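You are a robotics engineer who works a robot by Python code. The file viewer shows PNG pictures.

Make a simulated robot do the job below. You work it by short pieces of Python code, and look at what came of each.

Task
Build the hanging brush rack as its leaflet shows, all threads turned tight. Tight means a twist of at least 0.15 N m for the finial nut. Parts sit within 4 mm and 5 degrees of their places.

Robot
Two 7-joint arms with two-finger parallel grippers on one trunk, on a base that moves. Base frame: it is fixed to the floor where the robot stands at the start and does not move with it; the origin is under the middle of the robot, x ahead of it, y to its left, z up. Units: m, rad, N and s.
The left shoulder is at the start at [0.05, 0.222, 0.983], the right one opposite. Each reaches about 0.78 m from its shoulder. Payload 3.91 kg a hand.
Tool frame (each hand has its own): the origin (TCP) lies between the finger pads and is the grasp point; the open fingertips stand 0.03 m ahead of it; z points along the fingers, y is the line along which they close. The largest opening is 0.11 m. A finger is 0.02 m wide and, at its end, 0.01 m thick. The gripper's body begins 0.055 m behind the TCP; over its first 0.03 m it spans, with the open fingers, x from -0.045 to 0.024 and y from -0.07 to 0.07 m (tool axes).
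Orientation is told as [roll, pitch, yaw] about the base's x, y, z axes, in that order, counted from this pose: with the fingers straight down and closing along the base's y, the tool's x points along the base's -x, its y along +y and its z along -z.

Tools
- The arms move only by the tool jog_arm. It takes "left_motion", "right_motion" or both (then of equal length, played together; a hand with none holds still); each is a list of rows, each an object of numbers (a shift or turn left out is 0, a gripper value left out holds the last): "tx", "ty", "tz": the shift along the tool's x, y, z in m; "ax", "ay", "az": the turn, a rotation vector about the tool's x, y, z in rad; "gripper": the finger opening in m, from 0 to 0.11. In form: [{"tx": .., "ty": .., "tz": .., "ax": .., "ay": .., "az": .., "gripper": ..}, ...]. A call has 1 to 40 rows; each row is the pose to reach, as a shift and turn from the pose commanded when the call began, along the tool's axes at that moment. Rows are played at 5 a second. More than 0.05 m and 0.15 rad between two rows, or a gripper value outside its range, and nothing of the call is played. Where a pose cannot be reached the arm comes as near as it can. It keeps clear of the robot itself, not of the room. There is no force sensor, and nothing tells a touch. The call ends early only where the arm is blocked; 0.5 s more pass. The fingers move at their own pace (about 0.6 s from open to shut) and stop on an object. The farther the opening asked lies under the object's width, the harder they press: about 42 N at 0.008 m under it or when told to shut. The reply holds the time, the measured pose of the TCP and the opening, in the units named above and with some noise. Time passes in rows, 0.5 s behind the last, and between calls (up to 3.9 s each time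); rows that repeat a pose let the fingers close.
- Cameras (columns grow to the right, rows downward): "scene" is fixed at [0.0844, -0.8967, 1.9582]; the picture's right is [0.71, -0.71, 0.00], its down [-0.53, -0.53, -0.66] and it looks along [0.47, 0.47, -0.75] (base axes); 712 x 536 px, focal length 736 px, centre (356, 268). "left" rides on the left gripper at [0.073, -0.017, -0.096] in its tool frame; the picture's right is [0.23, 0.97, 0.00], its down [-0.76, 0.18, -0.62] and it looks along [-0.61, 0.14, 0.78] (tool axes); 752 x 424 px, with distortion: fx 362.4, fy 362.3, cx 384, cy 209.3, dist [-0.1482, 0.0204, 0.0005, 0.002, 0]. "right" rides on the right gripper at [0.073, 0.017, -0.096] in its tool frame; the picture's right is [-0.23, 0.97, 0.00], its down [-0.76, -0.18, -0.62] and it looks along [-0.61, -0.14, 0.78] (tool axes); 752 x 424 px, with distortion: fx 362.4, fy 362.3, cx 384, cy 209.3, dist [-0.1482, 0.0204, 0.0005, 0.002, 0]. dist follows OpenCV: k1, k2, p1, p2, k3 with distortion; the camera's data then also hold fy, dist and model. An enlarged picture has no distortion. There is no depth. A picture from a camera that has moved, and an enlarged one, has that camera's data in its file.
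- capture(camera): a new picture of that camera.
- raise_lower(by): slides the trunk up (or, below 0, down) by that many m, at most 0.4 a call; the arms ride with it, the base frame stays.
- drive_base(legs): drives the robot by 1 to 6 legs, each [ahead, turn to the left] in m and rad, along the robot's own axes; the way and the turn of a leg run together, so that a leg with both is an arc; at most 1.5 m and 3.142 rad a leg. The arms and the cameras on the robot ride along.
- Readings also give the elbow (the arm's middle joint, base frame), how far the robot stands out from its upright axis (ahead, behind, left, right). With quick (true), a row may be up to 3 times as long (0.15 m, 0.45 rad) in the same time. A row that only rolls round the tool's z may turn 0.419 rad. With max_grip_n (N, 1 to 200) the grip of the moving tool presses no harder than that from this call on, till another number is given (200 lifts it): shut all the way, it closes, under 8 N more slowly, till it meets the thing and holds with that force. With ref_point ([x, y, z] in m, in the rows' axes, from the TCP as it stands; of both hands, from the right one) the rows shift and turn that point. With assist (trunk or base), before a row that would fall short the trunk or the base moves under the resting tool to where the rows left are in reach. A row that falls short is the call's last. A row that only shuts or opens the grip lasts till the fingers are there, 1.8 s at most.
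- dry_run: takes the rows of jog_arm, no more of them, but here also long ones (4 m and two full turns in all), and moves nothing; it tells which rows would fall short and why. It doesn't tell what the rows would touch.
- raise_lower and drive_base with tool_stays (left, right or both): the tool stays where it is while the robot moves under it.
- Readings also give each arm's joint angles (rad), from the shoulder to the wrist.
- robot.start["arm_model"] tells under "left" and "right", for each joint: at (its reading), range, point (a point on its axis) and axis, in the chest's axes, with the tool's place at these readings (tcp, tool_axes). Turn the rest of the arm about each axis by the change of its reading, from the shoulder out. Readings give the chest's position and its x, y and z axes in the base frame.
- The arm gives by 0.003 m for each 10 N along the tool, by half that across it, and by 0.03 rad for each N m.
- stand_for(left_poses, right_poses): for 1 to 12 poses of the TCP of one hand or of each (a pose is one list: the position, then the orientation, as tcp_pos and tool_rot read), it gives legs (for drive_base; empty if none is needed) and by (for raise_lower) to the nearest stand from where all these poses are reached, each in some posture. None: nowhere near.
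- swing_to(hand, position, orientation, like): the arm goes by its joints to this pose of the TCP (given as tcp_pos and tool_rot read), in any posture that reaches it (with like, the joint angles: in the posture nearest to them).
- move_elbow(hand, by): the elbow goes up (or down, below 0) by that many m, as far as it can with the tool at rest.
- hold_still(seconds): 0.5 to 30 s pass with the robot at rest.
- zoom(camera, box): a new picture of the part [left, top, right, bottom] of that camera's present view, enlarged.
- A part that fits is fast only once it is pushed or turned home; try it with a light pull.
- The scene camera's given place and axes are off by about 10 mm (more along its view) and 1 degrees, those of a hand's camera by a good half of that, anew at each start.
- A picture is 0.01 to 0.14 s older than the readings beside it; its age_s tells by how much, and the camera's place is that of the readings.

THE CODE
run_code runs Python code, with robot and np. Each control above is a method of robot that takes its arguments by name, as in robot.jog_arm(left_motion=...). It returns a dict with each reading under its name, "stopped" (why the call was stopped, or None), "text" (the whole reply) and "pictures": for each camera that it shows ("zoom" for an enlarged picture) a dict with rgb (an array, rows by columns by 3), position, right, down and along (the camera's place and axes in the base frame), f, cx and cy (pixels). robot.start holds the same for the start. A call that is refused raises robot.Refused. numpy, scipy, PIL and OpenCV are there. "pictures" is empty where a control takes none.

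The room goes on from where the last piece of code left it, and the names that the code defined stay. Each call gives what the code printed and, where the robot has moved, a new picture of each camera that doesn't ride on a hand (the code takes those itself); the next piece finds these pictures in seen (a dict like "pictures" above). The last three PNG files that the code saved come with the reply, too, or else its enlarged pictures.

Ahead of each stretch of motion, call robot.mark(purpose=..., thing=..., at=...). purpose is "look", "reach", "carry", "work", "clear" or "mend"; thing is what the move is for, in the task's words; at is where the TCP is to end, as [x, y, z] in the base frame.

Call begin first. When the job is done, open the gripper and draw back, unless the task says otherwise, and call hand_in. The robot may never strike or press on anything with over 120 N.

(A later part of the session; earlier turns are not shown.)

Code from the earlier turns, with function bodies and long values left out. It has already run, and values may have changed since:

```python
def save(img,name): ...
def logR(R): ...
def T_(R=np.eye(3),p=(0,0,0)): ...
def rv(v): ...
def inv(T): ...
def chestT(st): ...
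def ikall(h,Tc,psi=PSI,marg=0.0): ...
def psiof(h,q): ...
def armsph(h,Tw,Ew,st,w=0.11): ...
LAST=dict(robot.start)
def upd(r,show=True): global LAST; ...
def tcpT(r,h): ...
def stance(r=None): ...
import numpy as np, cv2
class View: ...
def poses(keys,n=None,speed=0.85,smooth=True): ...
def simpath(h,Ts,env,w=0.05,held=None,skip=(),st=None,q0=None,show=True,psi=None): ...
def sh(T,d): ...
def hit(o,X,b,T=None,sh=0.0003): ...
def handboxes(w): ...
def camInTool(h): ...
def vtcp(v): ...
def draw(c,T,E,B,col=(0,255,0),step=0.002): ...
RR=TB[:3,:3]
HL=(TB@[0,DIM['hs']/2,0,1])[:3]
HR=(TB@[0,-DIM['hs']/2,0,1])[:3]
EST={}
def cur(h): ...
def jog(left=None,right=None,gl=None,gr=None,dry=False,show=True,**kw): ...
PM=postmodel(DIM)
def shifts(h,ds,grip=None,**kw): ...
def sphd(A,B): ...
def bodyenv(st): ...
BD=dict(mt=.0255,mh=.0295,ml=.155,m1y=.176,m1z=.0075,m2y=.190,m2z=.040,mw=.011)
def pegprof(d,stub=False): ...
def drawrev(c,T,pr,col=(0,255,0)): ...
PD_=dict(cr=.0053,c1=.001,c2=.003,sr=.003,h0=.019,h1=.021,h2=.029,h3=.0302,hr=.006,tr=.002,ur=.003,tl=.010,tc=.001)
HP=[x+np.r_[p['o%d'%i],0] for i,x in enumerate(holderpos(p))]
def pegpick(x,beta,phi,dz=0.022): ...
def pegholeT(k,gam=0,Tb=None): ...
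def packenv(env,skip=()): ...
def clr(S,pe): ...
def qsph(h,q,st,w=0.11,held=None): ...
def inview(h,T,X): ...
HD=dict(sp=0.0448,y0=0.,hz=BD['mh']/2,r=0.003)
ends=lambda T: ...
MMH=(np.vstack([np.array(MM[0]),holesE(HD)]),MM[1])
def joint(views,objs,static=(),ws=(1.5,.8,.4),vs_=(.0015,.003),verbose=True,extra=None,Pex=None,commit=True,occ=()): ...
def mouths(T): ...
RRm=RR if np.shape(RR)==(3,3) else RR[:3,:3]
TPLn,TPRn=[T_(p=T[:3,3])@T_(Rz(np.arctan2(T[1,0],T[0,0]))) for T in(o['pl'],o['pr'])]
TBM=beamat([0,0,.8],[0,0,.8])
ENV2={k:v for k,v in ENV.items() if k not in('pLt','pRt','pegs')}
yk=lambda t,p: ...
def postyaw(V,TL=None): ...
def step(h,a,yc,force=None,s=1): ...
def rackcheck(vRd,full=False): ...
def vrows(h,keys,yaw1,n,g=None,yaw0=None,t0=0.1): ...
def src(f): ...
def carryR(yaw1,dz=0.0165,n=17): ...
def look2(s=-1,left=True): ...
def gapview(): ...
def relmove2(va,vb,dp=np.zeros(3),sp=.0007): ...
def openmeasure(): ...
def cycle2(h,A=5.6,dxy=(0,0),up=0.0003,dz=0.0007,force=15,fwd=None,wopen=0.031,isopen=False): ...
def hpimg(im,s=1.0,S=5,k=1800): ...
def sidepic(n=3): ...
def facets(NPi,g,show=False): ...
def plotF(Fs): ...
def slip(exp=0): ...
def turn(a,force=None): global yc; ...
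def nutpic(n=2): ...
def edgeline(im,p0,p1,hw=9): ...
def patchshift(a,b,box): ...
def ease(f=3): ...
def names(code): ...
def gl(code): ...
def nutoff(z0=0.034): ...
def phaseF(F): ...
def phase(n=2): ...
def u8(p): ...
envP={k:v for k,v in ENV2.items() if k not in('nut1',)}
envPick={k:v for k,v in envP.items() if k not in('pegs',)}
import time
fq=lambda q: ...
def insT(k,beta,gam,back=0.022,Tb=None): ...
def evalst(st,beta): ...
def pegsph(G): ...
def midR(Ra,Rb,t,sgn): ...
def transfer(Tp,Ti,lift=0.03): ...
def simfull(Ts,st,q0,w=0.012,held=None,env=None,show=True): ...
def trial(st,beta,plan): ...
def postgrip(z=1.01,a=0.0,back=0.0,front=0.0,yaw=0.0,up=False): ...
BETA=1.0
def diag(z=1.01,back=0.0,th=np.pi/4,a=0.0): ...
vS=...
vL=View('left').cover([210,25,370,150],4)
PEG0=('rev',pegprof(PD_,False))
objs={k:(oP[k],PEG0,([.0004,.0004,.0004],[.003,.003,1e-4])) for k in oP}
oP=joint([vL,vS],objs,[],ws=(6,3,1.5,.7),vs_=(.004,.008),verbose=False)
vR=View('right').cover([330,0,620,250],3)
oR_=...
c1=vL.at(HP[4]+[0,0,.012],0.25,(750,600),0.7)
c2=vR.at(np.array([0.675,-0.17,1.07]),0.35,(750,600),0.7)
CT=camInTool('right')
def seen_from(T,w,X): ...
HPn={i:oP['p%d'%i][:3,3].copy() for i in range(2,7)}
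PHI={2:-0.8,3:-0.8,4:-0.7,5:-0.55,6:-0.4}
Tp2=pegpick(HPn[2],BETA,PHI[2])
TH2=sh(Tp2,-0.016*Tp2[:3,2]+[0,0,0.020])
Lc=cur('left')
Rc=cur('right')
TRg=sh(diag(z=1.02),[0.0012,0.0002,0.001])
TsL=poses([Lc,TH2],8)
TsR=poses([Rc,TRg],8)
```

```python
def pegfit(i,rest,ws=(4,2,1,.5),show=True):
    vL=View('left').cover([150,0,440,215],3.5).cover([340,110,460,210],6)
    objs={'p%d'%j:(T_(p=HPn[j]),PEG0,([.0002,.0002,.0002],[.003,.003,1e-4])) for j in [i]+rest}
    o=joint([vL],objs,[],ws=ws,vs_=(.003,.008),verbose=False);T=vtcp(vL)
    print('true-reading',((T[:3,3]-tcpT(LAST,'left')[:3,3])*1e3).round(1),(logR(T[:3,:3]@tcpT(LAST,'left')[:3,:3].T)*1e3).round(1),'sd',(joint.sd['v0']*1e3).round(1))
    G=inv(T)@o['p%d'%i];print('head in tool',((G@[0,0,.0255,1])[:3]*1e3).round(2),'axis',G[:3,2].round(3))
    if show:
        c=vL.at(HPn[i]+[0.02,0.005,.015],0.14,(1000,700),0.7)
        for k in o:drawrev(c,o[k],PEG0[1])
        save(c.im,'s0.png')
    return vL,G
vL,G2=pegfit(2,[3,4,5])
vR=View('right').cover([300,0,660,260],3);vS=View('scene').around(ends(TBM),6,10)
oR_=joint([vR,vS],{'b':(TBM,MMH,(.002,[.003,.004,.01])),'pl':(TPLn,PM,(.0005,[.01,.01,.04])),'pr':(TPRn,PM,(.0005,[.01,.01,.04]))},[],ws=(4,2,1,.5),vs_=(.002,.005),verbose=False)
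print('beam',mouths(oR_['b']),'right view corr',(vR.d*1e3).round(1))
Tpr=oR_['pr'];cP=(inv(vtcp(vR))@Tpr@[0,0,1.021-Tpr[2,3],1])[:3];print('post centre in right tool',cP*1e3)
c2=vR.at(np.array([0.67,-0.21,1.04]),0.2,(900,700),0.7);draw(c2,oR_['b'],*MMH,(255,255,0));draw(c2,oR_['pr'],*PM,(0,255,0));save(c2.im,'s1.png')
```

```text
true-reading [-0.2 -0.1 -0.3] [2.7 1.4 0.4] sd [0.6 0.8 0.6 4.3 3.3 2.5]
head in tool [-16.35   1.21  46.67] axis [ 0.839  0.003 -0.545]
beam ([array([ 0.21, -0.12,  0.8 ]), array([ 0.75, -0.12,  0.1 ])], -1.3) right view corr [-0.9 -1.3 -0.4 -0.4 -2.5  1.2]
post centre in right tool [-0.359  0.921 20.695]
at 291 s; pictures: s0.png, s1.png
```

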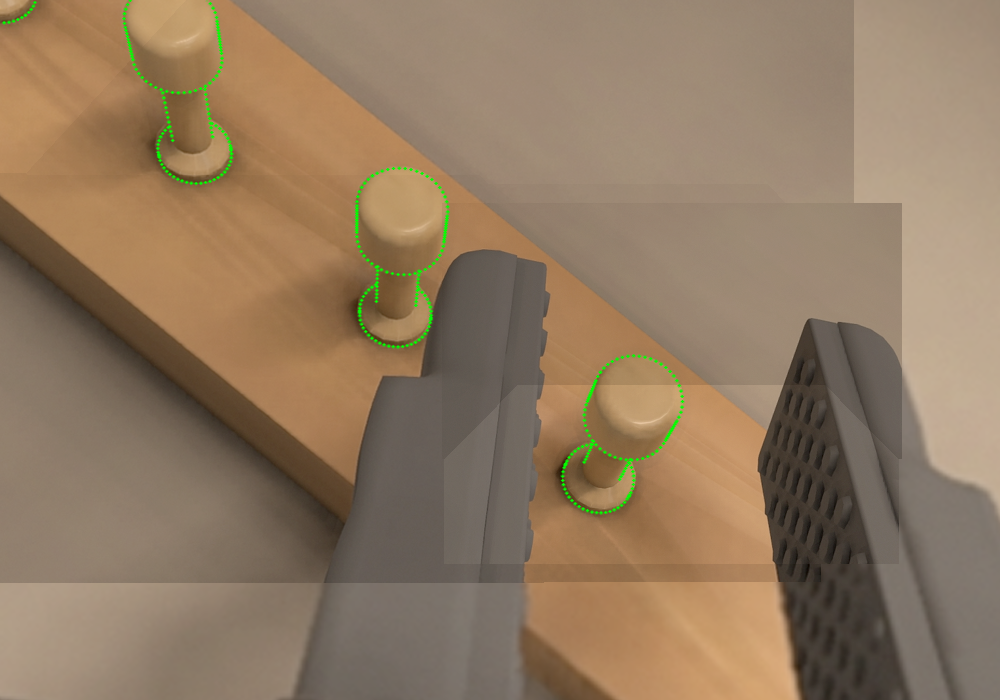

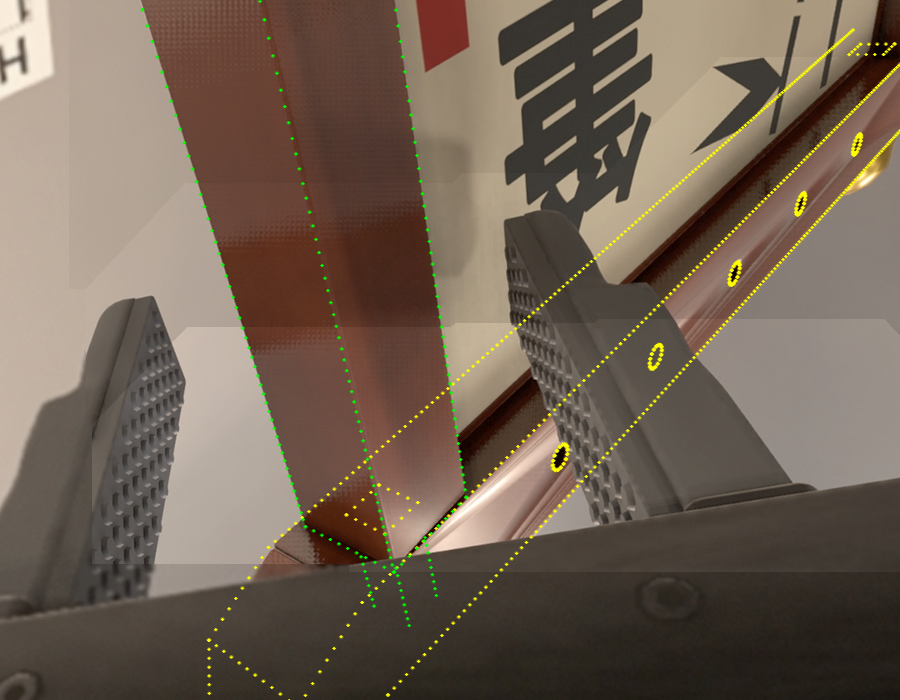

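```python
def fl(rows):return [{k:float(v) for k,v in d.items()} for d in rows]
def downrows(G,w1=0.019):
    d=(G@[0,0,.0255,1])[:3]-[0,0,0.022]
    return [dict(tx=d[0]*a,ty=d[1]*min(1,2*a),tz=d[2]*b,gripper=w) for a,b,w in[(.2,.25,.026),(.55,.62,.023),(.85,.9,.021),(1,1,w1)]]
rowsR=[dict(ty=0.0009*a,tz=-0.0028*a,gripper=w) for a,w in[(.3,.054),(.7,.050),(1,.046),(1,.043)]]
r=upd(robot.jog_arm(left_motion=fl(downrows(G2)),right_motion=fl(rowsR)));EST.clear()
vL,G2=pegfit(2,[3,4])
vR=View('right').cover([300,0,660,260],3);vS=View('scene').around(ends(TBM),6,10)
oR_=joint([vR,vS],{'b':(TBM,MMH,(.002,[.003,.004,.01])),'pl':(TPLn,PM,(.0005,[.01,.01,.04])),'pr':(TPRn,PM,(.0005,[.01,.01,.04]))},[],ws=(4,2,1,.5),vs_=(.002,.005),verbose=False)
Tpr=oR_['pr'];cP=(inv(vtcp(vR))@Tpr@[0,0,1.021-Tpr[2,3],1])[:3];print('post centre in right tool',cP*1e3)
```

```text
t 291.7 stopped None base [0.293, 0.001, -0.296] chest [0.2929, 0.0006, 0.9751] out [0.653, 0.293, 0.516, 0.528]
  left [0.9434, 0.0242, 0.818] [0.006, 1.001, 2.344] w 0.0188 q [1.724, 0.909, -1.967, 1.604, -1.901, 0.323, 0.485] psi 105
  right [0.6501, -0.2505, 1.0211] [-1.444, -1.566, 2.135] w 0.0431 q [0.565, 0.897, -0.136, 2.304, 1.529, -0.75, -0.072] psi 47
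true-reading [0.5 1.1 0.1] [ 0.6  0.2 -2.4] sd [0.6 0.8 0.5 4.9 3.7 3.7]
head in tool [-0.07 -0.6  23.33] axis [ 0.842  0.003 -0.54 ]
post centre in right tool [ 0.198 -0.577 24.448]
at 292 s; pictures: scene, s0.png
```

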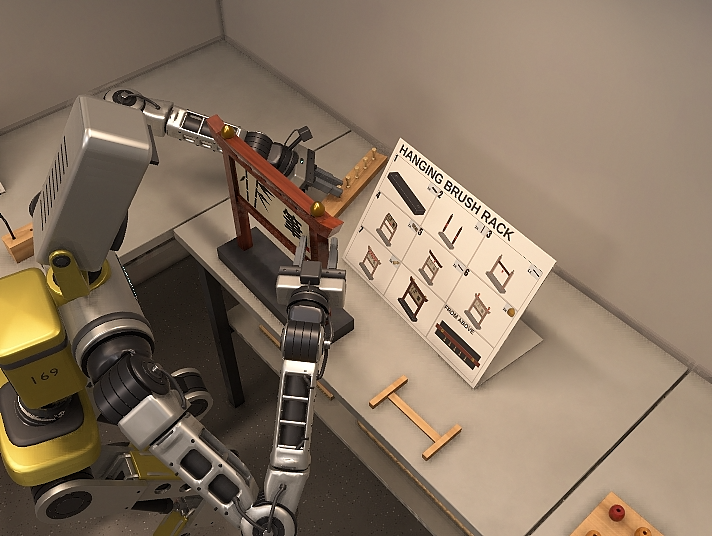

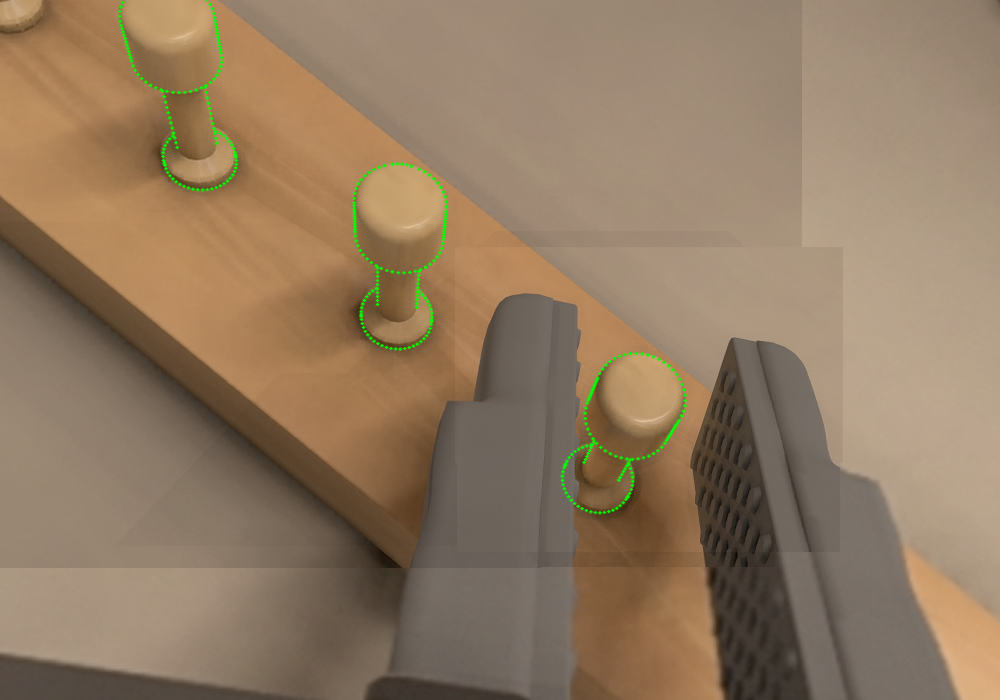

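```python
r=upd(robot.jog_arm(left_motion=fl([dict(ty=-0.0003,gripper=w) for w in(.015,.0125,.008,0.0)]),right_motion=fl([dict(ty=-0.0003,gripper=w) for w in(.038,.035,.031,0.0)]),max_grip_n=20));EST.clear()
def peginhand(G0,rest=(),show=True):
    vL=View('left').cover([150,0,440,215],3.5).cover([340,110,460,210],6)
    if rest:
        joint([vL],{'p%d'%j:(T_(p=HPn[j]),PEG0,([.0002,.0002,.0002],[.003,.003,1e-4])) for j in rest},[],ws=(2,1,.5),vs_=(.0015,.003),verbose=False)
    T=vtcp(vL);o=joint([vL],{'p':(T@G0,PEG0,([.0007,.0007,.0007],[.01,.01,1e-4]))},[],ws=(1.5,.8,.4),vs_=None,verbose=False);G=inv(T)@o['p']
    print('head in tool',((G@[0,0,.0255,1])[:3]*1e3).round(2),'axis',G[:3,2].round(3),'sd',(joint.sd['p']*1e3).round(1))
    if show:
        c=vL.at((o['p']@[0,0,.02,1])[:3],0.07,(800,700),0.7);drawrev(c,o['p'],PEG0[1]);save(c.im,'s0.png')
    return vL,G
vL,G2c=peginhand(G2,[3,4])
vR=View('right').cover([300,0,660,260],3);vS=View('scene').around(ends(TBM),6,10)
oR_=joint([vR,vS],{'b':(TBM,MMH,(.002,[.003,.004,.01])),'pl':(TPLn,PM,(.0005,[.01,.01,.04])),'pr':(TPRn,PM,(.0005,[.01,.01,.04]))},[],ws=(4,2,1,.5),vs_=(.002,.005),verbose=False)
print('beam',mouths(oR_['b']),'right view corr',(vR.d*1e3).round(1));vRd=vR.d.copy();TBG=oR_['b']
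save(robot.capture(camera='right')['pictures']['right']['rgb'],'r.png')
```

```text
t 293.5 stopped None base [0.293, 0.001, -0.296] chest [0.2929, 0.0006, 0.9751] out [0.651, 0.293, 0.516, 0.528]
  left [0.9449, 0.0264, 0.8196] [0.006, 1.001, 2.344] w 0.0106 q [1.724, 0.909, -1.969, 1.602, -1.892, 0.321, 0.476] psi 105
  right [0.6508, -0.25, 1.0198] [-1.272, -1.565, 1.963] w 0.0332 q [0.56, 0.897, -0.134, 2.302, 1.529, -0.749, -0.073] psi 47
head in tool [ 0.07 -0.06 23.27] axis [ 0.842  0.006 -0.54 ] sd [0.4 0.5 0.6 9.6 9.5 0.1]
beam ([array([ 0.06, -0.32,  1.02]), array([ 0.6 , -0.32,  0.38])], -1.5) right view corr [ 0.4 -2.3 -0.5 -1.1 -3.1  2.3]
at 294 s; pictures: scene, s0.png, r.png
```

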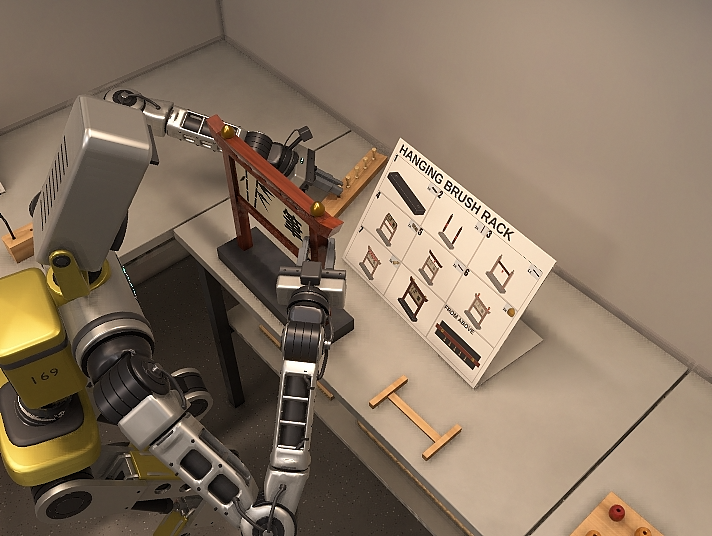

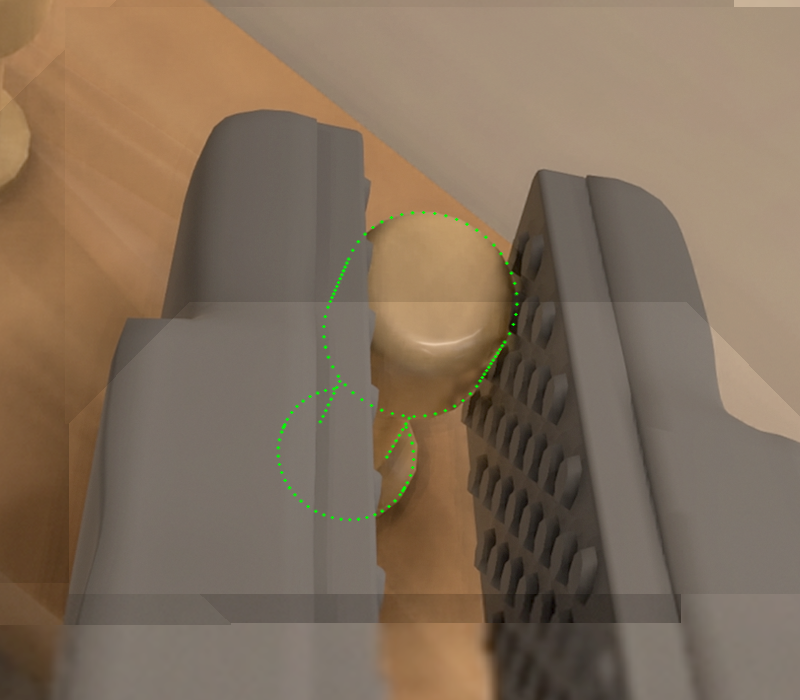

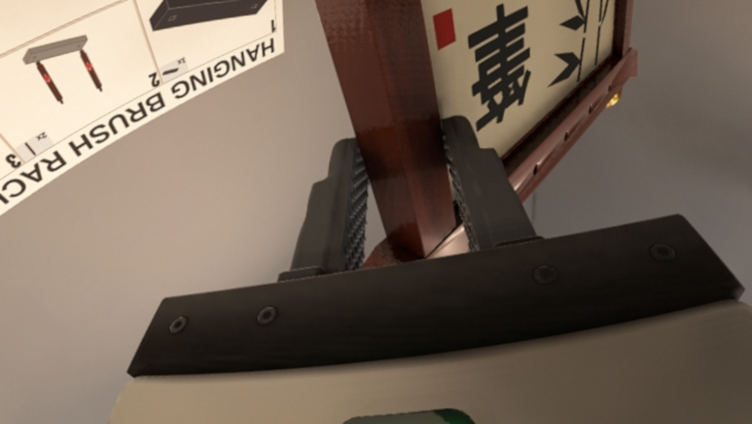

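```python
robot.mark(purpose="carry",thing="peg",at=[float(v) for v in (pegholeT(2,0.3,TBM)@pegpick([0,0,0],BETA,0))[:3,3]])
r=shifts('left',[[0,0,5],[0,0,14],[0,0,24],[0,0,28]],max_grip_n=40)
vS=View('scene').cover([315,150,375,205],6)
vL,G2d=peginhand(G2c,[3,4],show=False)
Tpg=vtcp(vL)@G2d
c=vS.at((Tpg@[0,0,0.005,1])[:3],0.1,(800,800),0.7);raw=c.im.copy();drawrev(c,Tpg,pegprof(PD_,True));save(np.hstack([raw,c.im]),'s0.png')
```

```text
t 294.8 stopped None base [0.293, 0.001, -0.296] chest [0.2929, 0.0006, 0.9751] out [0.651, 0.293, 0.517, 0.528]
  left [0.9431, 0.0235, 0.8479] [0.006, 1.001, 2.344] w 0.0101 q [1.782, 0.92, -1.951, 1.618, -1.798, 0.379, 0.408] psi 104
  right [0.6508, -0.25, 1.0198] [-1.271, -1.567, 1.961] w 0.0331 q [0.56, 0.897, -0.134, 2.302, 1.529, -0.749, -0.073] psi 47
   err left [-1.8 -2.9  0.3] [0. 0. 0.]
head in tool [ 0.07  0.05 23.23] axis [ 0.842  0.006 -0.54 ] sd [0.3 0.5 0.6 9.6 9.6 0.1]
at 295 s; pictures: scene, s0.png
```

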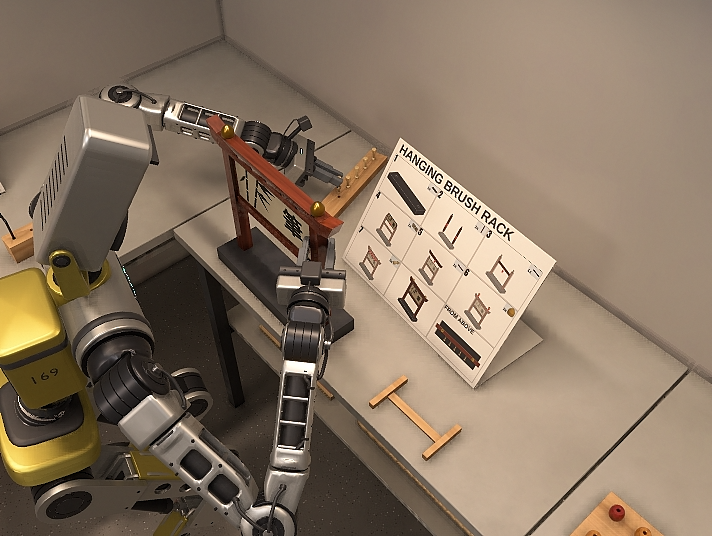

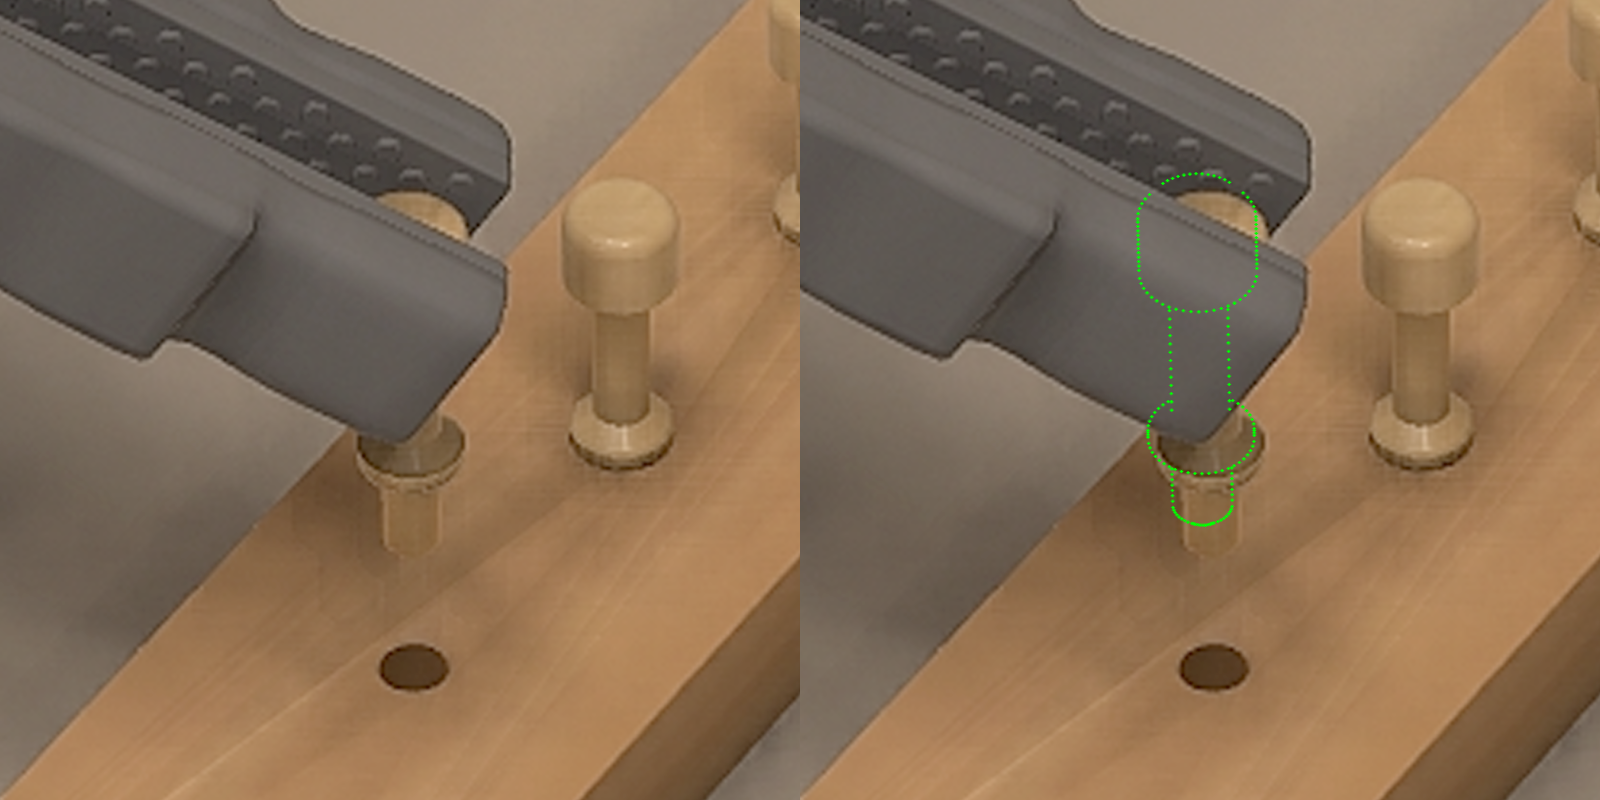

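```python
PD_['tl']=0.0118;PD_['ur']=0.0029;PEG=('rev',pegprof(PD_,True))
def pegsph(G):
    Z=np.array([[-.009,.004],[0.0,.006],[.012,.004],[.025,.007]]);return np.c_[(G@np.c_[np.zeros((4,2)),Z[:,0],np.ones(4)].T).T[:,:3],Z[:,1]]
def cleanG(G):
    "peg frame in the tool: centred between the pads, its x toward the fingertips"
    h=(G@[0,0,.0255,1])[:3];h[1]=0;z=G[:3,2].copy();z[1]=0;z/=np.linalg.norm(z);y=np.array([0,-1.,0]);x=np.cross(y,z)
    if x[2]<0:x,y=-x,-y
    return T_(np.stack([x,y,z],1),h-z*0.0255)
def envnow(done=(),left=()):
    e={k:v for k,v in ENV2.items() if k not in('nut1','pegs')}
    for k in done:e['in%d'%k]=(pegholeT(k,0,TBM)@T_(p=[0,0,0.0155]),np.array([.006,.006,.0155]))
    for j in left:e['hp%d'%j]=(T_(p=HPn[j]+[0,0,.0155]),np.array([.006,.006,.0155]))
    return e
def rightsph():return qsph('right',np.array(LAST['right_joint angles']),stance(),LAST['right_width'])
def pathscore(Ts,q0,env,held,w,SRr,st,skip0=0,skip1=0,ret=False):
    C=chestT(st);pe_=packenv(env);be=packenv(bodyenv(st));q=np.array(q0);rec=[]
    for T in Ts:
        c=ikall('left',inv(C)@T,psiof('left',q)+np.radians(np.arange(-9,9.1,3)),-0.3)
        if not c:return -9 if not ret else None
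        ps,q2,E,m=min(c,key=lambda r:np.sum((r[1]-q)**2)+50*max(0,0.1-r[3])**2);dq=np.abs(q2-q).max();q=q2
        S_=armsph('left',T,(C@np.r_[E,1])[:3],st,w);cr=clr(S_,pe_);ch=(9,)
        if held is not None:H=held.copy();H[:,:3]=H[:,:3]@T[:3,:3].T+T[:3,3];ch=clr(H,pe_)
        rec.append((m,dq,cr[0],ch[0],clr(S_[np.r_[1,7:len(S_)]],be)[0],sphd(S_,SRr),q[5],cr,q,np.degrees(ps)))
    A_=np.array([r[:7] for r in rec]);mid=A_[skip0:len(A_)-skip1]
    s=min(A_[:,0].min()/0.25,mid[:,2].min()/0.03,mid[:,3].min()/0.03,A_[:,4].min()/0.055,A_[:,5].min()/0.04,A_[:,6].min()/0.25,1.0)-0.012*len(Ts)-0.5*max(0,A_[:,1].max()-0.15)+0.1*min(A_[:,0].min(),0.4)
    if ret:
        print('n',len(Ts),'margin %.2f dq %.2f'%(A_[:,0].min(),A_[:,1].max()),'room',min(r[7] for r in rec[skip0:len(rec)-skip1]),'peg %.3f body %.3f right %.3f q6 %.2f'%(mid[:,3].min(),A_[:,4].min(),A_[:,5].min(),A_[:,6].min()),'end',rec[-1][8].round(2),'psi %.0f'%rec[-1][9]);return rec
    return s
def viakeys(Ta,Tb,v,sgn):
    a,b=Ta[:3,3],Tb[:3,3];ks=[]
    for j in range(3):
        R_=rv(v[12+3*j:15+3*j])@midR(Ta[:3,:3],Tb[:3,:3],v[9+j],sgn)[0];ks.append(T_(R_,v[3*j:3*j+3]))
    return ks
def optimise(f,v0,sig,iters=260,seed=0):
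    rg=np.random.default_rng(seed);v=v0.copy();sb=f(v)
    for it in range(iters):
        w_=v+rg.normal(size=len(v))*sig*(rg.random(len(v))<0.35)*(1.0 if it<iters*0.6 else 0.5);s=f(w_)
        if s>sb:v,sb=w_,s
    return v,sb
SIG=np.r_[[.015]*9,[.05]*3,[.08]*9,0.12]
def plancarry(k,G,env,lift=0.0,v0=None,back=0.022,iters=260):
    L_=cur('left');q0=LAST['left_joint angles'];st=stance();SRr=rightsph();held=pegsph(G);Ta=sh(L_,[0,0,lift])
    def build(v):
        Ti=sh(pegholeT(k,v[-1],TBG),-back*RRm[:,0])@inv(G)
        return poses([L_]+([Ta] if lift else [])+viakeys(Ta,Ti,v,1)+[sh(Ti,-0.006*RRm[:,0]+[0,0,0.02]),Ti],speed=0.95)
    b=pegholeT(k,0,TBG)[:3,3];a=L_[:3,3]
    if v0 is None:v0=np.r_[a[0]*.7+.21,a[1]*.9+b[1]*.1,1.0,0.78,a[1]*.5+b[1]*.5,1.16,0.68,a[1]*.1+b[1]*.9,1.185,0.25,0.6,0.86,np.zeros(9),0.3]
    v,sb=optimise(lambda v:pathscore(build(v),q0,env,held,0.012,SRr,st,3 if lift else 1,4),v0,SIG,iters)
    Ts=build(v);print('score %.2f gam %.2f'%(sb,v[-1]));pathscore(Ts,q0,env,held,0.012,SRr,st,3 if lift else 1,4,True);return Ts,v
GP=cleanG(G2d);print(GP.round(4),(inv(pegpick([0,0,0],BETA,0))).round(4))
t_=time.time();TsC,vC=plancarry(2,GP,envnow((),[3,4,5,6]));print(time.time()-t_)
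print(np.array([T[:3,3] for T in TsC]).round(3))
print(jog(left=TsC,dry=True)[:300])
```

```text
[[ 0.54   0.     0.842 -0.021]
 [ 0.    -1.     0.     0.   ]
 [ 0.842  0.    -0.54   0.037]
 [ 0.     0.     0.     1.   ]] [[ 0.54   0.     0.842 -0.021]
 [ 0.    -1.     0.     0.   ]
 [ 0.842  0.    -0.54   0.036]
 [ 0.     0.     0.     1.   ]]
score 0.78 gam 0.46
n 21 margin 0.35 dq 0.15 room (0.032, 'nL', 30) peg 0.035 body 0.061 right 0.201 q6 0.41 end [ 2.55  0.8  -1.47  2.16 -1.17  1.46 -1.31] psi 110
13.787298202514648
[[ 0.942  0.022  0.857]
 [ 0.94   0.02   0.872]
 [ 0.936  0.017  0.894]
 [ 0.929  0.015  0.922]
 [ 0.918  0.013  0.957]
 [ 0.905  0.012  0.991]
 [ 0.89   0.014  1.027]
 [ 0.872  0.02   1.065]
 [ 0.85   0.027  1.102]
 [ 0.827  0.035  1.132]
 [ 0.802  0.039  1.15 ]
 [ 0.777  0.034  1.155]
 [ 0.751  0.018  1.158]
 [ 0.725 -0.003  1.161]
 [ 0.699 -0.022  1.162]
 [ 0.673 -0.033  1.163]
 [ 0.648 -0.026  1.158]
 [ 0.628 -0.012  1.146]
 [ 0.615  0.002  1.128]
 [ 0.614  0.004  1.108]
 [ 0.618  0.003  1.097]]
every row is in reach
at 295 s; pictures: scene
```

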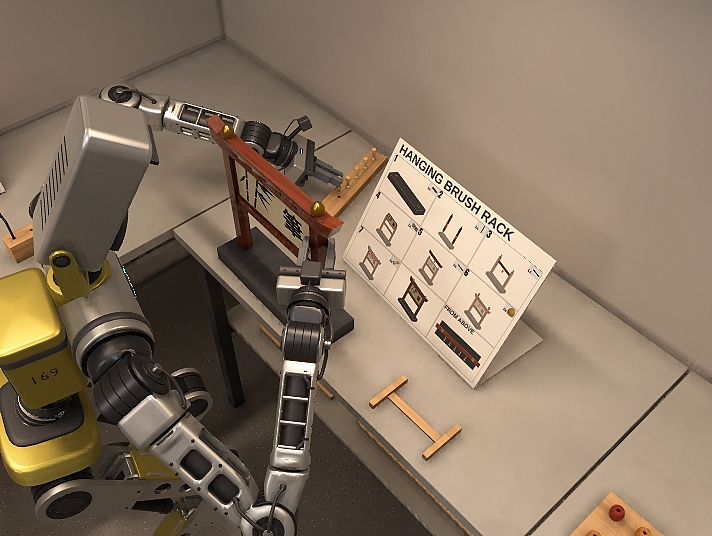

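```python
def rough(Ts):
    P_=np.array([T[:3,3] for T in Ts]);return 0.8*np.linalg.norm(np.diff(P_,axis=0),axis=1).sum()+1.5*np.abs(np.diff(P_[:,1])).sum()
def plancarry(k,G,env,lift=0.0,v0=None,back=0.022,iters=400):
    L_=cur('left');q0=LAST['left_joint angles'];st=stance();SRr=rightsph();held=pegsph(G);Ta=sh(L_,[0,0,lift])
    def build(v):
        Ti=sh(pegholeT(k,v[-1],TBG),-back*RRm[:,0])@inv(G)
        return poses([L_]+([Ta] if lift else [])+viakeys(Ta,Ti,v,1)+[sh(Ti,-0.006*RRm[:,0]+[0,0,0.02]),Ti],speed=0.95)
    b=pegholeT(k,0,TBG)[:3,3];a=L_[:3,3]
    if v0 is None:v0=np.r_[a[0]*.7+.21,a[1]*.9+b[1]*.1,1.0,0.78,a[1]*.5+b[1]*.5,1.16,0.68,a[1]*.1+b[1]*.9,1.185,0.25,0.6,0.86,np.zeros(9),0.3]
    def f(v):Ts=build(v);return pathscore(Ts,q0,env,held,0.012,SRr,st,3 if lift else 1,4)-rough(Ts)
    v,sb=optimise(f,v0,SIG,iters)
    Ts=build(v);print('score %.2f gam %.2f'%(sb,v[-1]));pathscore(Ts,q0,env,held,0.012,SRr,st,3 if lift else 1,4,True);return Ts,v
TsC,vC=plancarry(2,GP,envnow((),[3,4,5,6]),v0=vC)
print(np.array([T[:3,3] for T in TsC]).round(3).tolist())
tx_=jog(left=TsC,dry=True);print(tx_[:200])
if 'every row' in tx_:
    robot.mark(purpose="carry",thing="peg",at=[float(v) for v in TsC[-1][:3,3]+0.022*RRm[:,0]])
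    r=jog(left=TsC)
    save(robot.capture(camera='left')['pictures']['left']['rgb'],'l.png');save(robot.capture(camera='right')['pictures']['right']['rgb'],'r.png')
```

```text
score 0.27 gam 0.49
n 24 margin 0.34 dq 0.14 room (0.031, 'nL', 27) peg 0.040 body 0.060 right 0.201 q6 0.40 end [ 2.57  0.82 -1.49  2.17 -1.17  1.43 -1.31] psi 110
[[0.94, 0.023, 0.858], [0.934, 0.022, 0.876], [0.925, 0.02, 0.902], [0.914, 0.018, 0.935], [0.9, 0.015, 0.975], [0.885, 0.013, 1.013], [0.873, 0.013, 1.035], [0.864, 0.012, 1.052], [0.857, 0.012, 1.065], [0.85, 0.012, 1.077], [0.844, 0.012, 1.087], [0.837, 0.011, 1.097], [0.828, 0.011, 1.107], [0.817, 0.011, 1.118], [0.802, 0.01, 1.131], [0.78, 0.009, 1.146], [0.751, 0.007, 1.161], [0.715, 0.006, 1.174], [0.669, 0.005, 1.179], [0.641, 0.005, 1.163], [0.625, 0.005, 1.146], [0.614, 0.005, 1.126], [0.614, 0.004, 1.107], [0.618, 0.004, 1.097]]
every row is in reach
t 300.0 stopped None base [0.293, 0.001, -0.296] chest [0.2928, 0.0006, 0.975] out [0.455, 0.293, 0.486, 0.528]
  left [0.6177, 0.0035, 1.0931] [-0.561, -0.5, 0.202] w 0.0102 q [2.59, 0.819, -1.524, 2.182, -1.168, 1.401, -1.306] psi 111
  right [0.6507, -0.25, 1.0198] [-1.496, -1.568, 2.187] w 0.0331 q [0.56, 0.897, -0.134, 2.302, 1.529, -0.749, -0.073] psi 47
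   err left [-0.6 -0.5 -3.7] [ 1. -1.  2.]
at 300 s; pictures: scene, l.png, r.png
```

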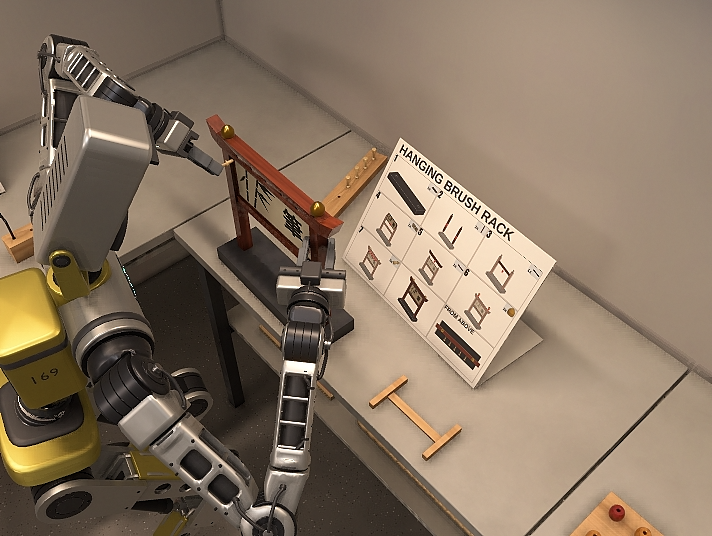

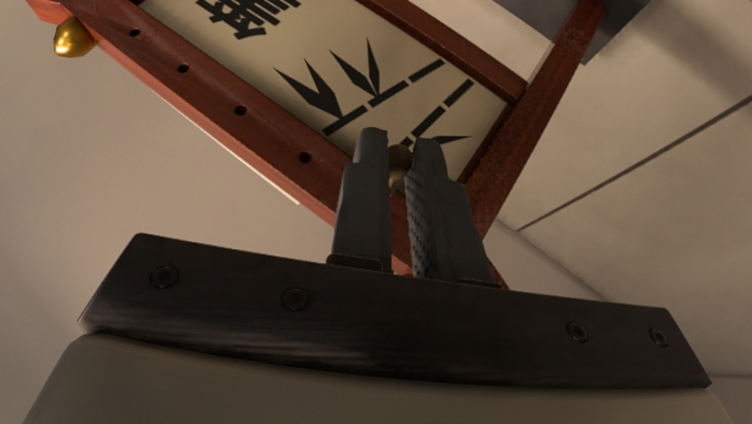

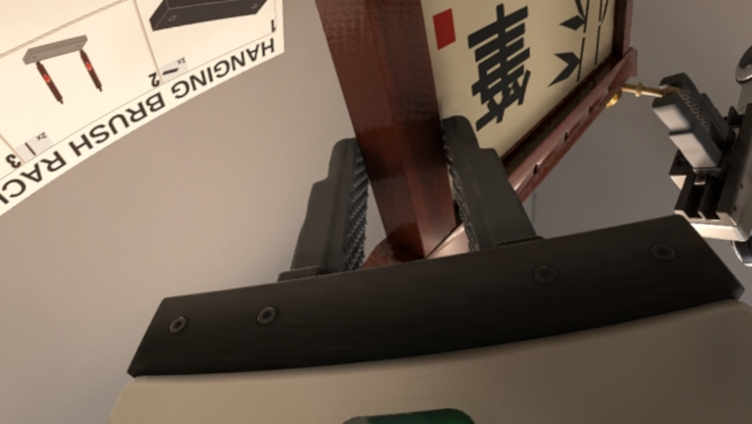

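```python
def holeF(k,Tb):return Tb@T_(p=[-BD['mt']/2,k*HD['sp'],HD['hz']])
def lookpeg(k,G,done=(),ws=(4,2,1,.5,.3),shape=False,mm=0.06,Tn=None):
    X=holeF(k,TBG)[:3,3];box_=np.array([X+RRm@[-.06,0,0],X+RRm@[0.01,0,0],X+[0,0,.02],X-[0,0,.02],X+RRm@[0,.03,0],X-RRm@[0,.03,0]])
    vS=View('scene').around(box_,6,10).around(ends(TBM),6,10)
    vR=View('right').cover([300,0,680,260],3).around(box_,6,10);vR.d=vRd.copy()
    vL=View('left').cover([0,0,752,290],2).cover([340,110,460,210],6)
    # first place the left view on the beam
    joint([vL],{'b':(TBG,MMH,(.0003,.001))},[],ws=(6,3,1.5,.7),vs_=(.003,.008),verbose=False)
    Tn=vtcp(vL)@G if Tn is None else Tn
    objs={'b':(TBG,MMH,(.0015,[.002,.004,.004])),'n':(Tn,('rev',(lambda p:pegprof({**PD_,**{k_:p[k_] for k_ in('tl','ur','tr','tc')}},True)) if shape else PEG[1]),(.002,[.02,.02,1e-4]))}
    o=joint([vR,vS,vL],objs,[(TPRn,PM)][:0],ws=ws,Pex={k_:(PD_[k_],.0007) for k_ in('tl','ur','tr','tc')} if shape else None,verbose=False,vs_=(.001,.003))
    H=holeF(k,o['b']);D=inv(H)@o['n'];tip=(D@[0,0,-PD_['tl'],1])[:3];ax=-D[:3,2]
    D2=inv(H)@vtcp(vL)@G;tip2=(D2@[0,0,-PD_['tl'],1])[:3]
    print('tip vs hole',(tip*1e3).round(2),'axis y,z mrad',(ax[1:]*1e3).round(0),'sd',(joint.sd['n'][:5]*1e3).round(2),'| by left cam+grasp',(tip2*1e3).round(2),(-D2[1:3,2]*1e3).round(0))
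    print(' beam',mouths(o['b']),'w',LAST['left_width'])
    if shape:print({k_:round(float(joint.p[k_])*1e3,2) for k_ in('tl','ur','tr','tc')})
    cs=[vR.at(X+RRm@[-.015,0,0],mm*1.3,(700,500),0.7),vS.at(X+RRm@[-.015,0,0],mm*1.3,(700,500),0.7)];raw=[c.im.copy() for c in cs]
    for c in cs:drawrev(c,o['n'],PEG[1]);draw(c,o['b'],*MMH,(255,255,0))
    save(np.vstack([np.hstack(raw),np.hstack([c.im for c in cs])]),'s0.png')
    return dict(o=o,V=[vR,vS,vL],tip=tip,tip2=tip2,ax=ax,G=inv(vtcp(vL))@o['n'])
K=lookpeg(2,GP,shape=True)
c=K['V'][2].at(holeF(1,TBG)[:3,3],0.25,(1200,700),0.7);draw(c,K['o']['b'],*MMH,(255,255,0));drawrev(c,K['o']['n'],PEG[1]);save(c.im,'s1.png')
```

```text
tip vs hole [-10.57  -0.9   -2.8 ] axis y,z mrad [10. 10.] sd [0.16 0.52 0.23 7.76 7.32] | by left cam+grasp [-10.41  -1.39  -3.34] [2. 3.]
 beam ([array([-0.02, -0.36,  1.14]), array([ 0.58, -0.35,  0.42])], -2.0) w 0.0102
{'tl': 12.02, 'ur': 3.01, 'tr': 1.88, 'tc': 1.05}
at 300 s; pictures: s0.png, s1.png
```

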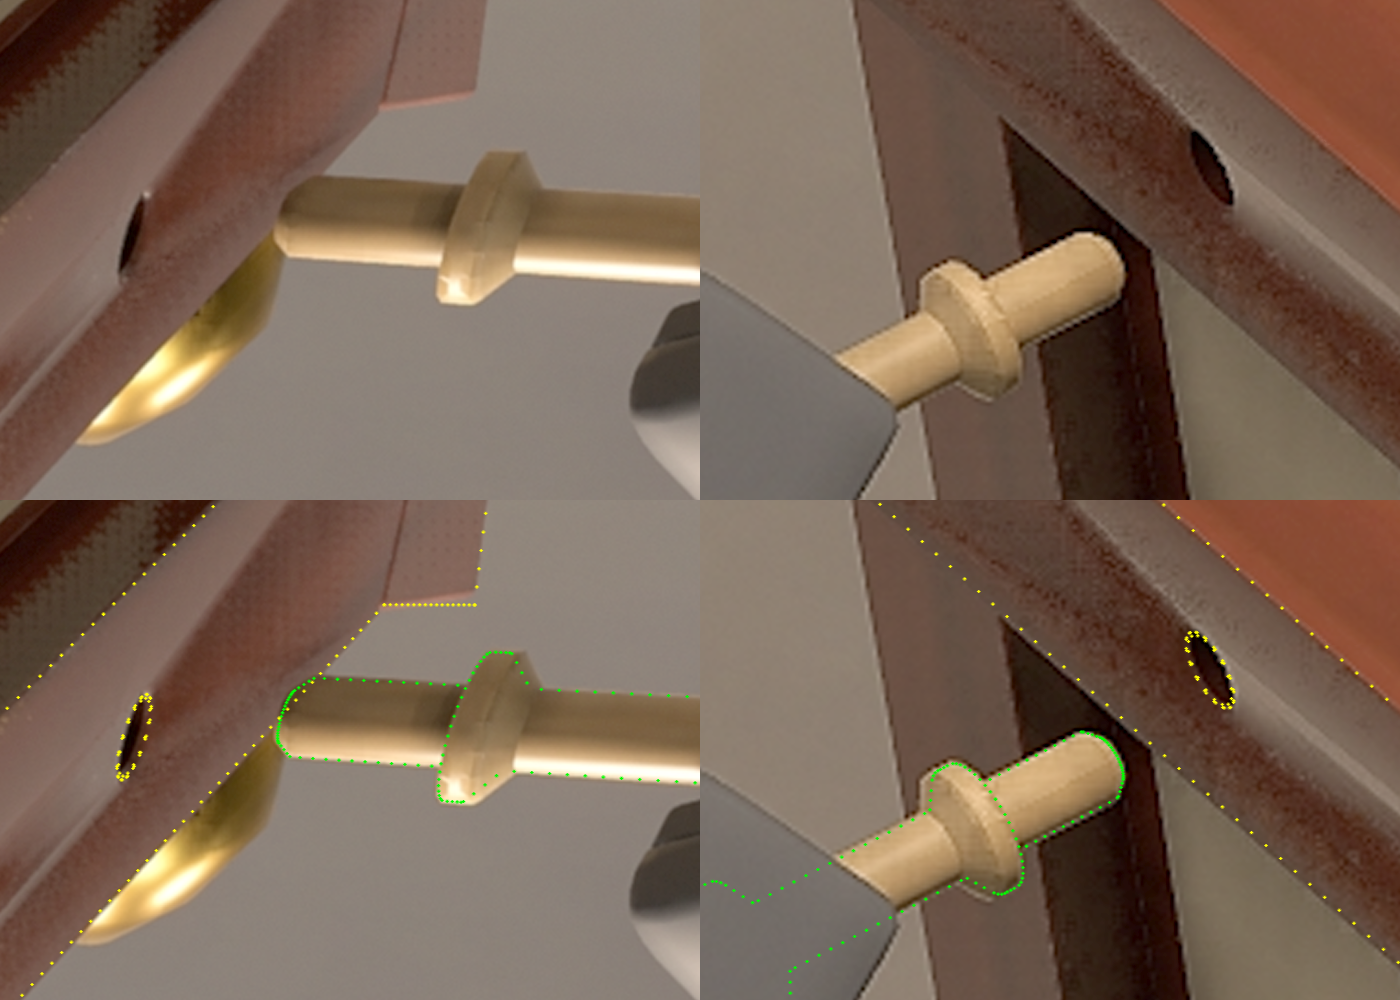

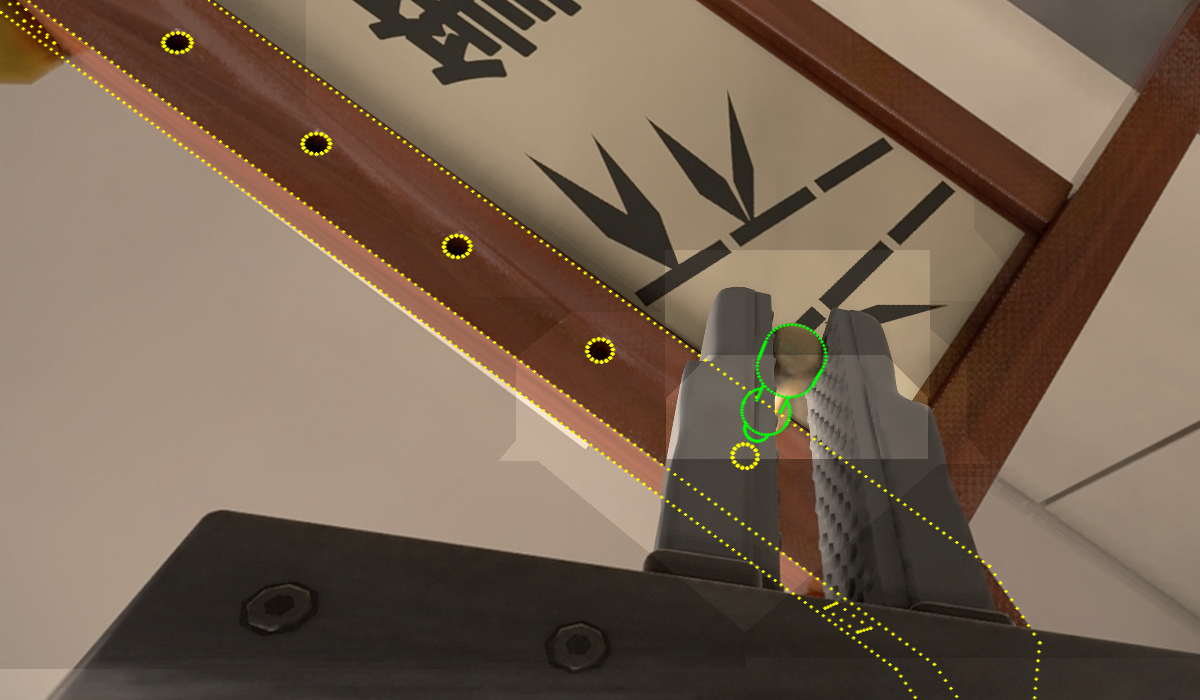

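```python
PD_.update(tl=0.012,ur=0.003,tr=0.0019,tc=0.00105,c1=0.002,c2=0.004,cr=0.0055);PEG=('rev',pegprof(PD_,True));PEG0=('rev',pegprof(PD_,False))
print(RR.round(3))
def nudge(d,fr=((.3,.5),(.7,.9),(1,1)),**kw):
    return shifts('left',[[d[0]*a,d[1]*b,d[2]*b] for a,b in fr],**kw)
r=nudge([7.5,1.1,2.7])
K=lookpeg(2,GP)
```

```text
[[ 0.996  0.093  0.   ]
 [-0.093  0.996  0.   ]
 [ 0.     0.     1.   ]]
t 300.8 stopped None base [0.293, 0.001, -0.296] chest [0.2929, 0.0005, 0.975] out [0.455, 0.293, 0.486, 0.528]
  left [0.6249, 0.0031, 1.0968] [-0.561, -0.501, 0.204] w 0.0102 q [2.576, 0.82, -1.529, 2.157, -1.178, 1.405, -1.333] psi 110
  right [0.6508, -0.25, 1.0198] [-1.451, -1.567, 2.143] w 0.0331 q [0.56, 0.897, -0.134, 2.302, 1.529, -0.749, -0.073] psi 47
   err left [-0.4 -0.8  1. ] [ 0. -1.  2.]
tip vs hole [-2.33 -0.54  0.47] axis y,z mrad [ 5. 11.] sd [0.16 0.52 0.23 6.95 6.79] | by left cam+grasp [-1.92 -1.1  -0.22] [1. 4.]
 beam ([array([-0.05, -0.37,  1.1 ]), array([ 0.6 , -0.36,  0.39])], -0.8) w 0.0102
at 301 s; pictures: scene, s0.png
```

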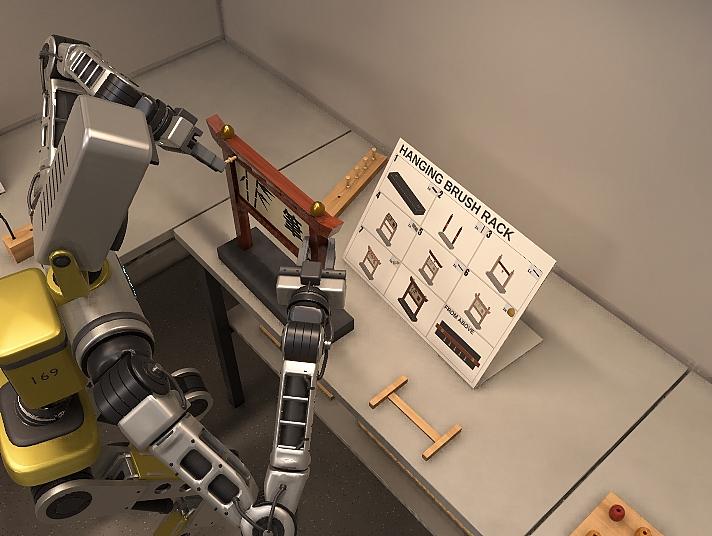

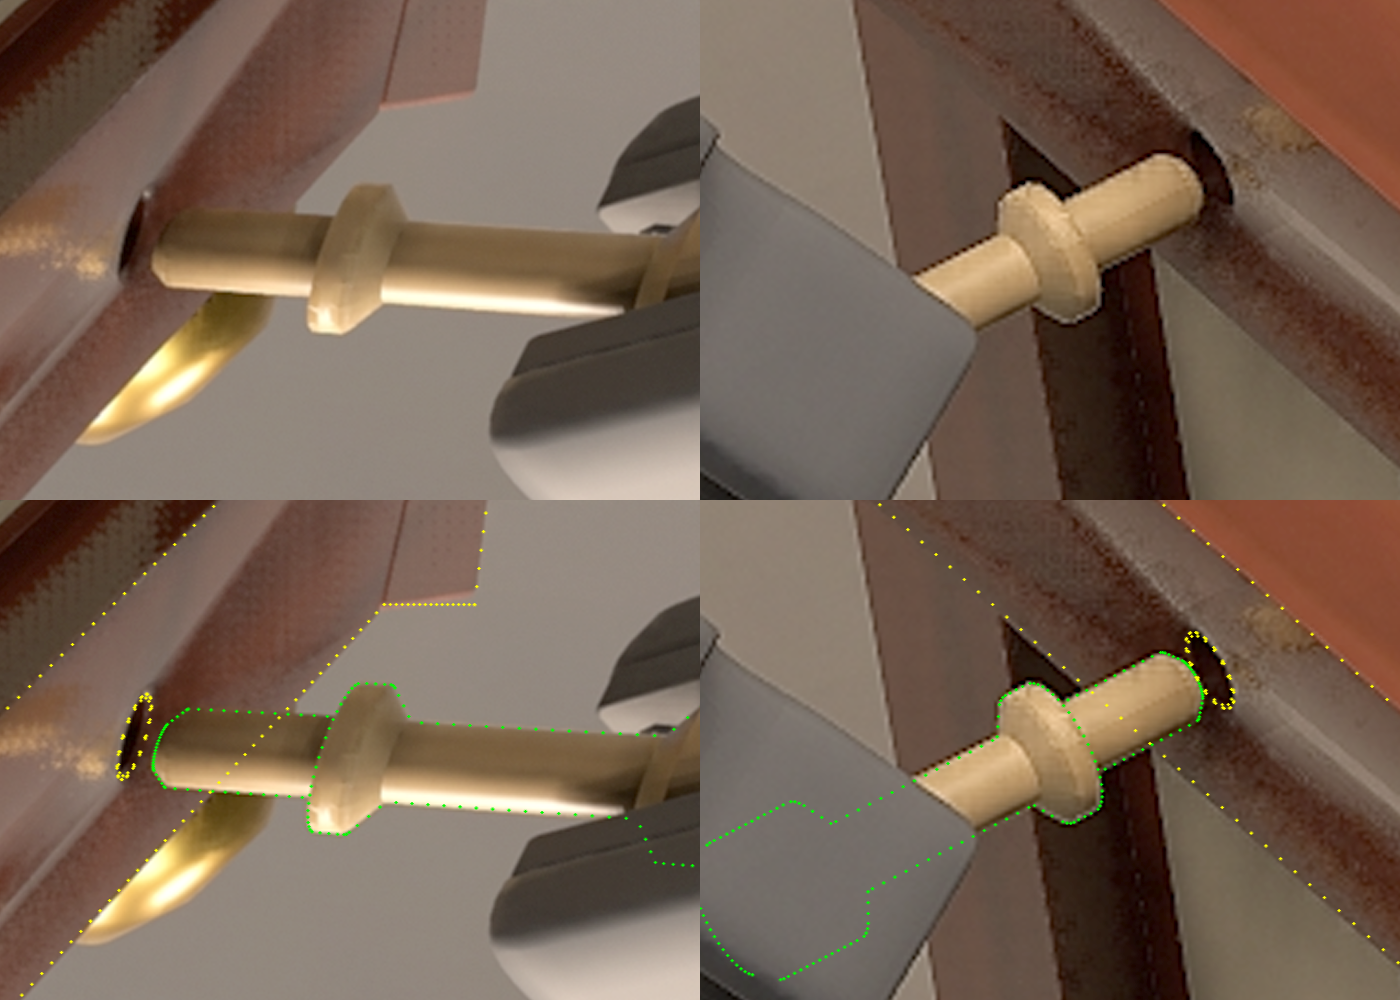

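```python
robot.mark(purpose="work",thing="peg",at=[float(v) for v in cur('left')[:3,3]+0.0143*RRm[:,0]])
r=nudge([6.3,0.7,-0.4],fr=((.2,.8),(.5,1),(.8,1),(1,1)))
K=lookpeg(2,GP)
```

```text
t 301.9 stopped None base [0.293, 0.001, -0.296] chest [0.2928, 0.0006, 0.975] out [0.456, 0.293, 0.487, 0.528]
  left [0.6316, 0.005, 1.0964] [-0.562, -0.498, 0.201] w 0.0102 q [2.564, 0.827, -1.532, 2.149, -1.189, 1.405, -1.353] psi 108
  right [0.6511, -0.25, 1.0199] [-1.014, -1.566, 1.705] w 0.0331 q [0.564, 0.897, -0.138, 2.302, 1.525, -0.75, -0.07] psi 48
   err left [0.4 1.8 0. ] [-1.  3. -3.]
tip vs hole [2.89 0.41 0.05] axis y,z mrad [9. 4.] sd [0.17 0.53 0.23 8.69 8.29] | by left cam+grasp [ 2.8   0.14 -0.05] [3. 5.]
 beam ([array([ 0.75, -0.42,  1.19]), array([ 0.94, -0.42,  0.54])], -1.1) w 0.0102
at 302 s; pictures: scene, s0.png
```

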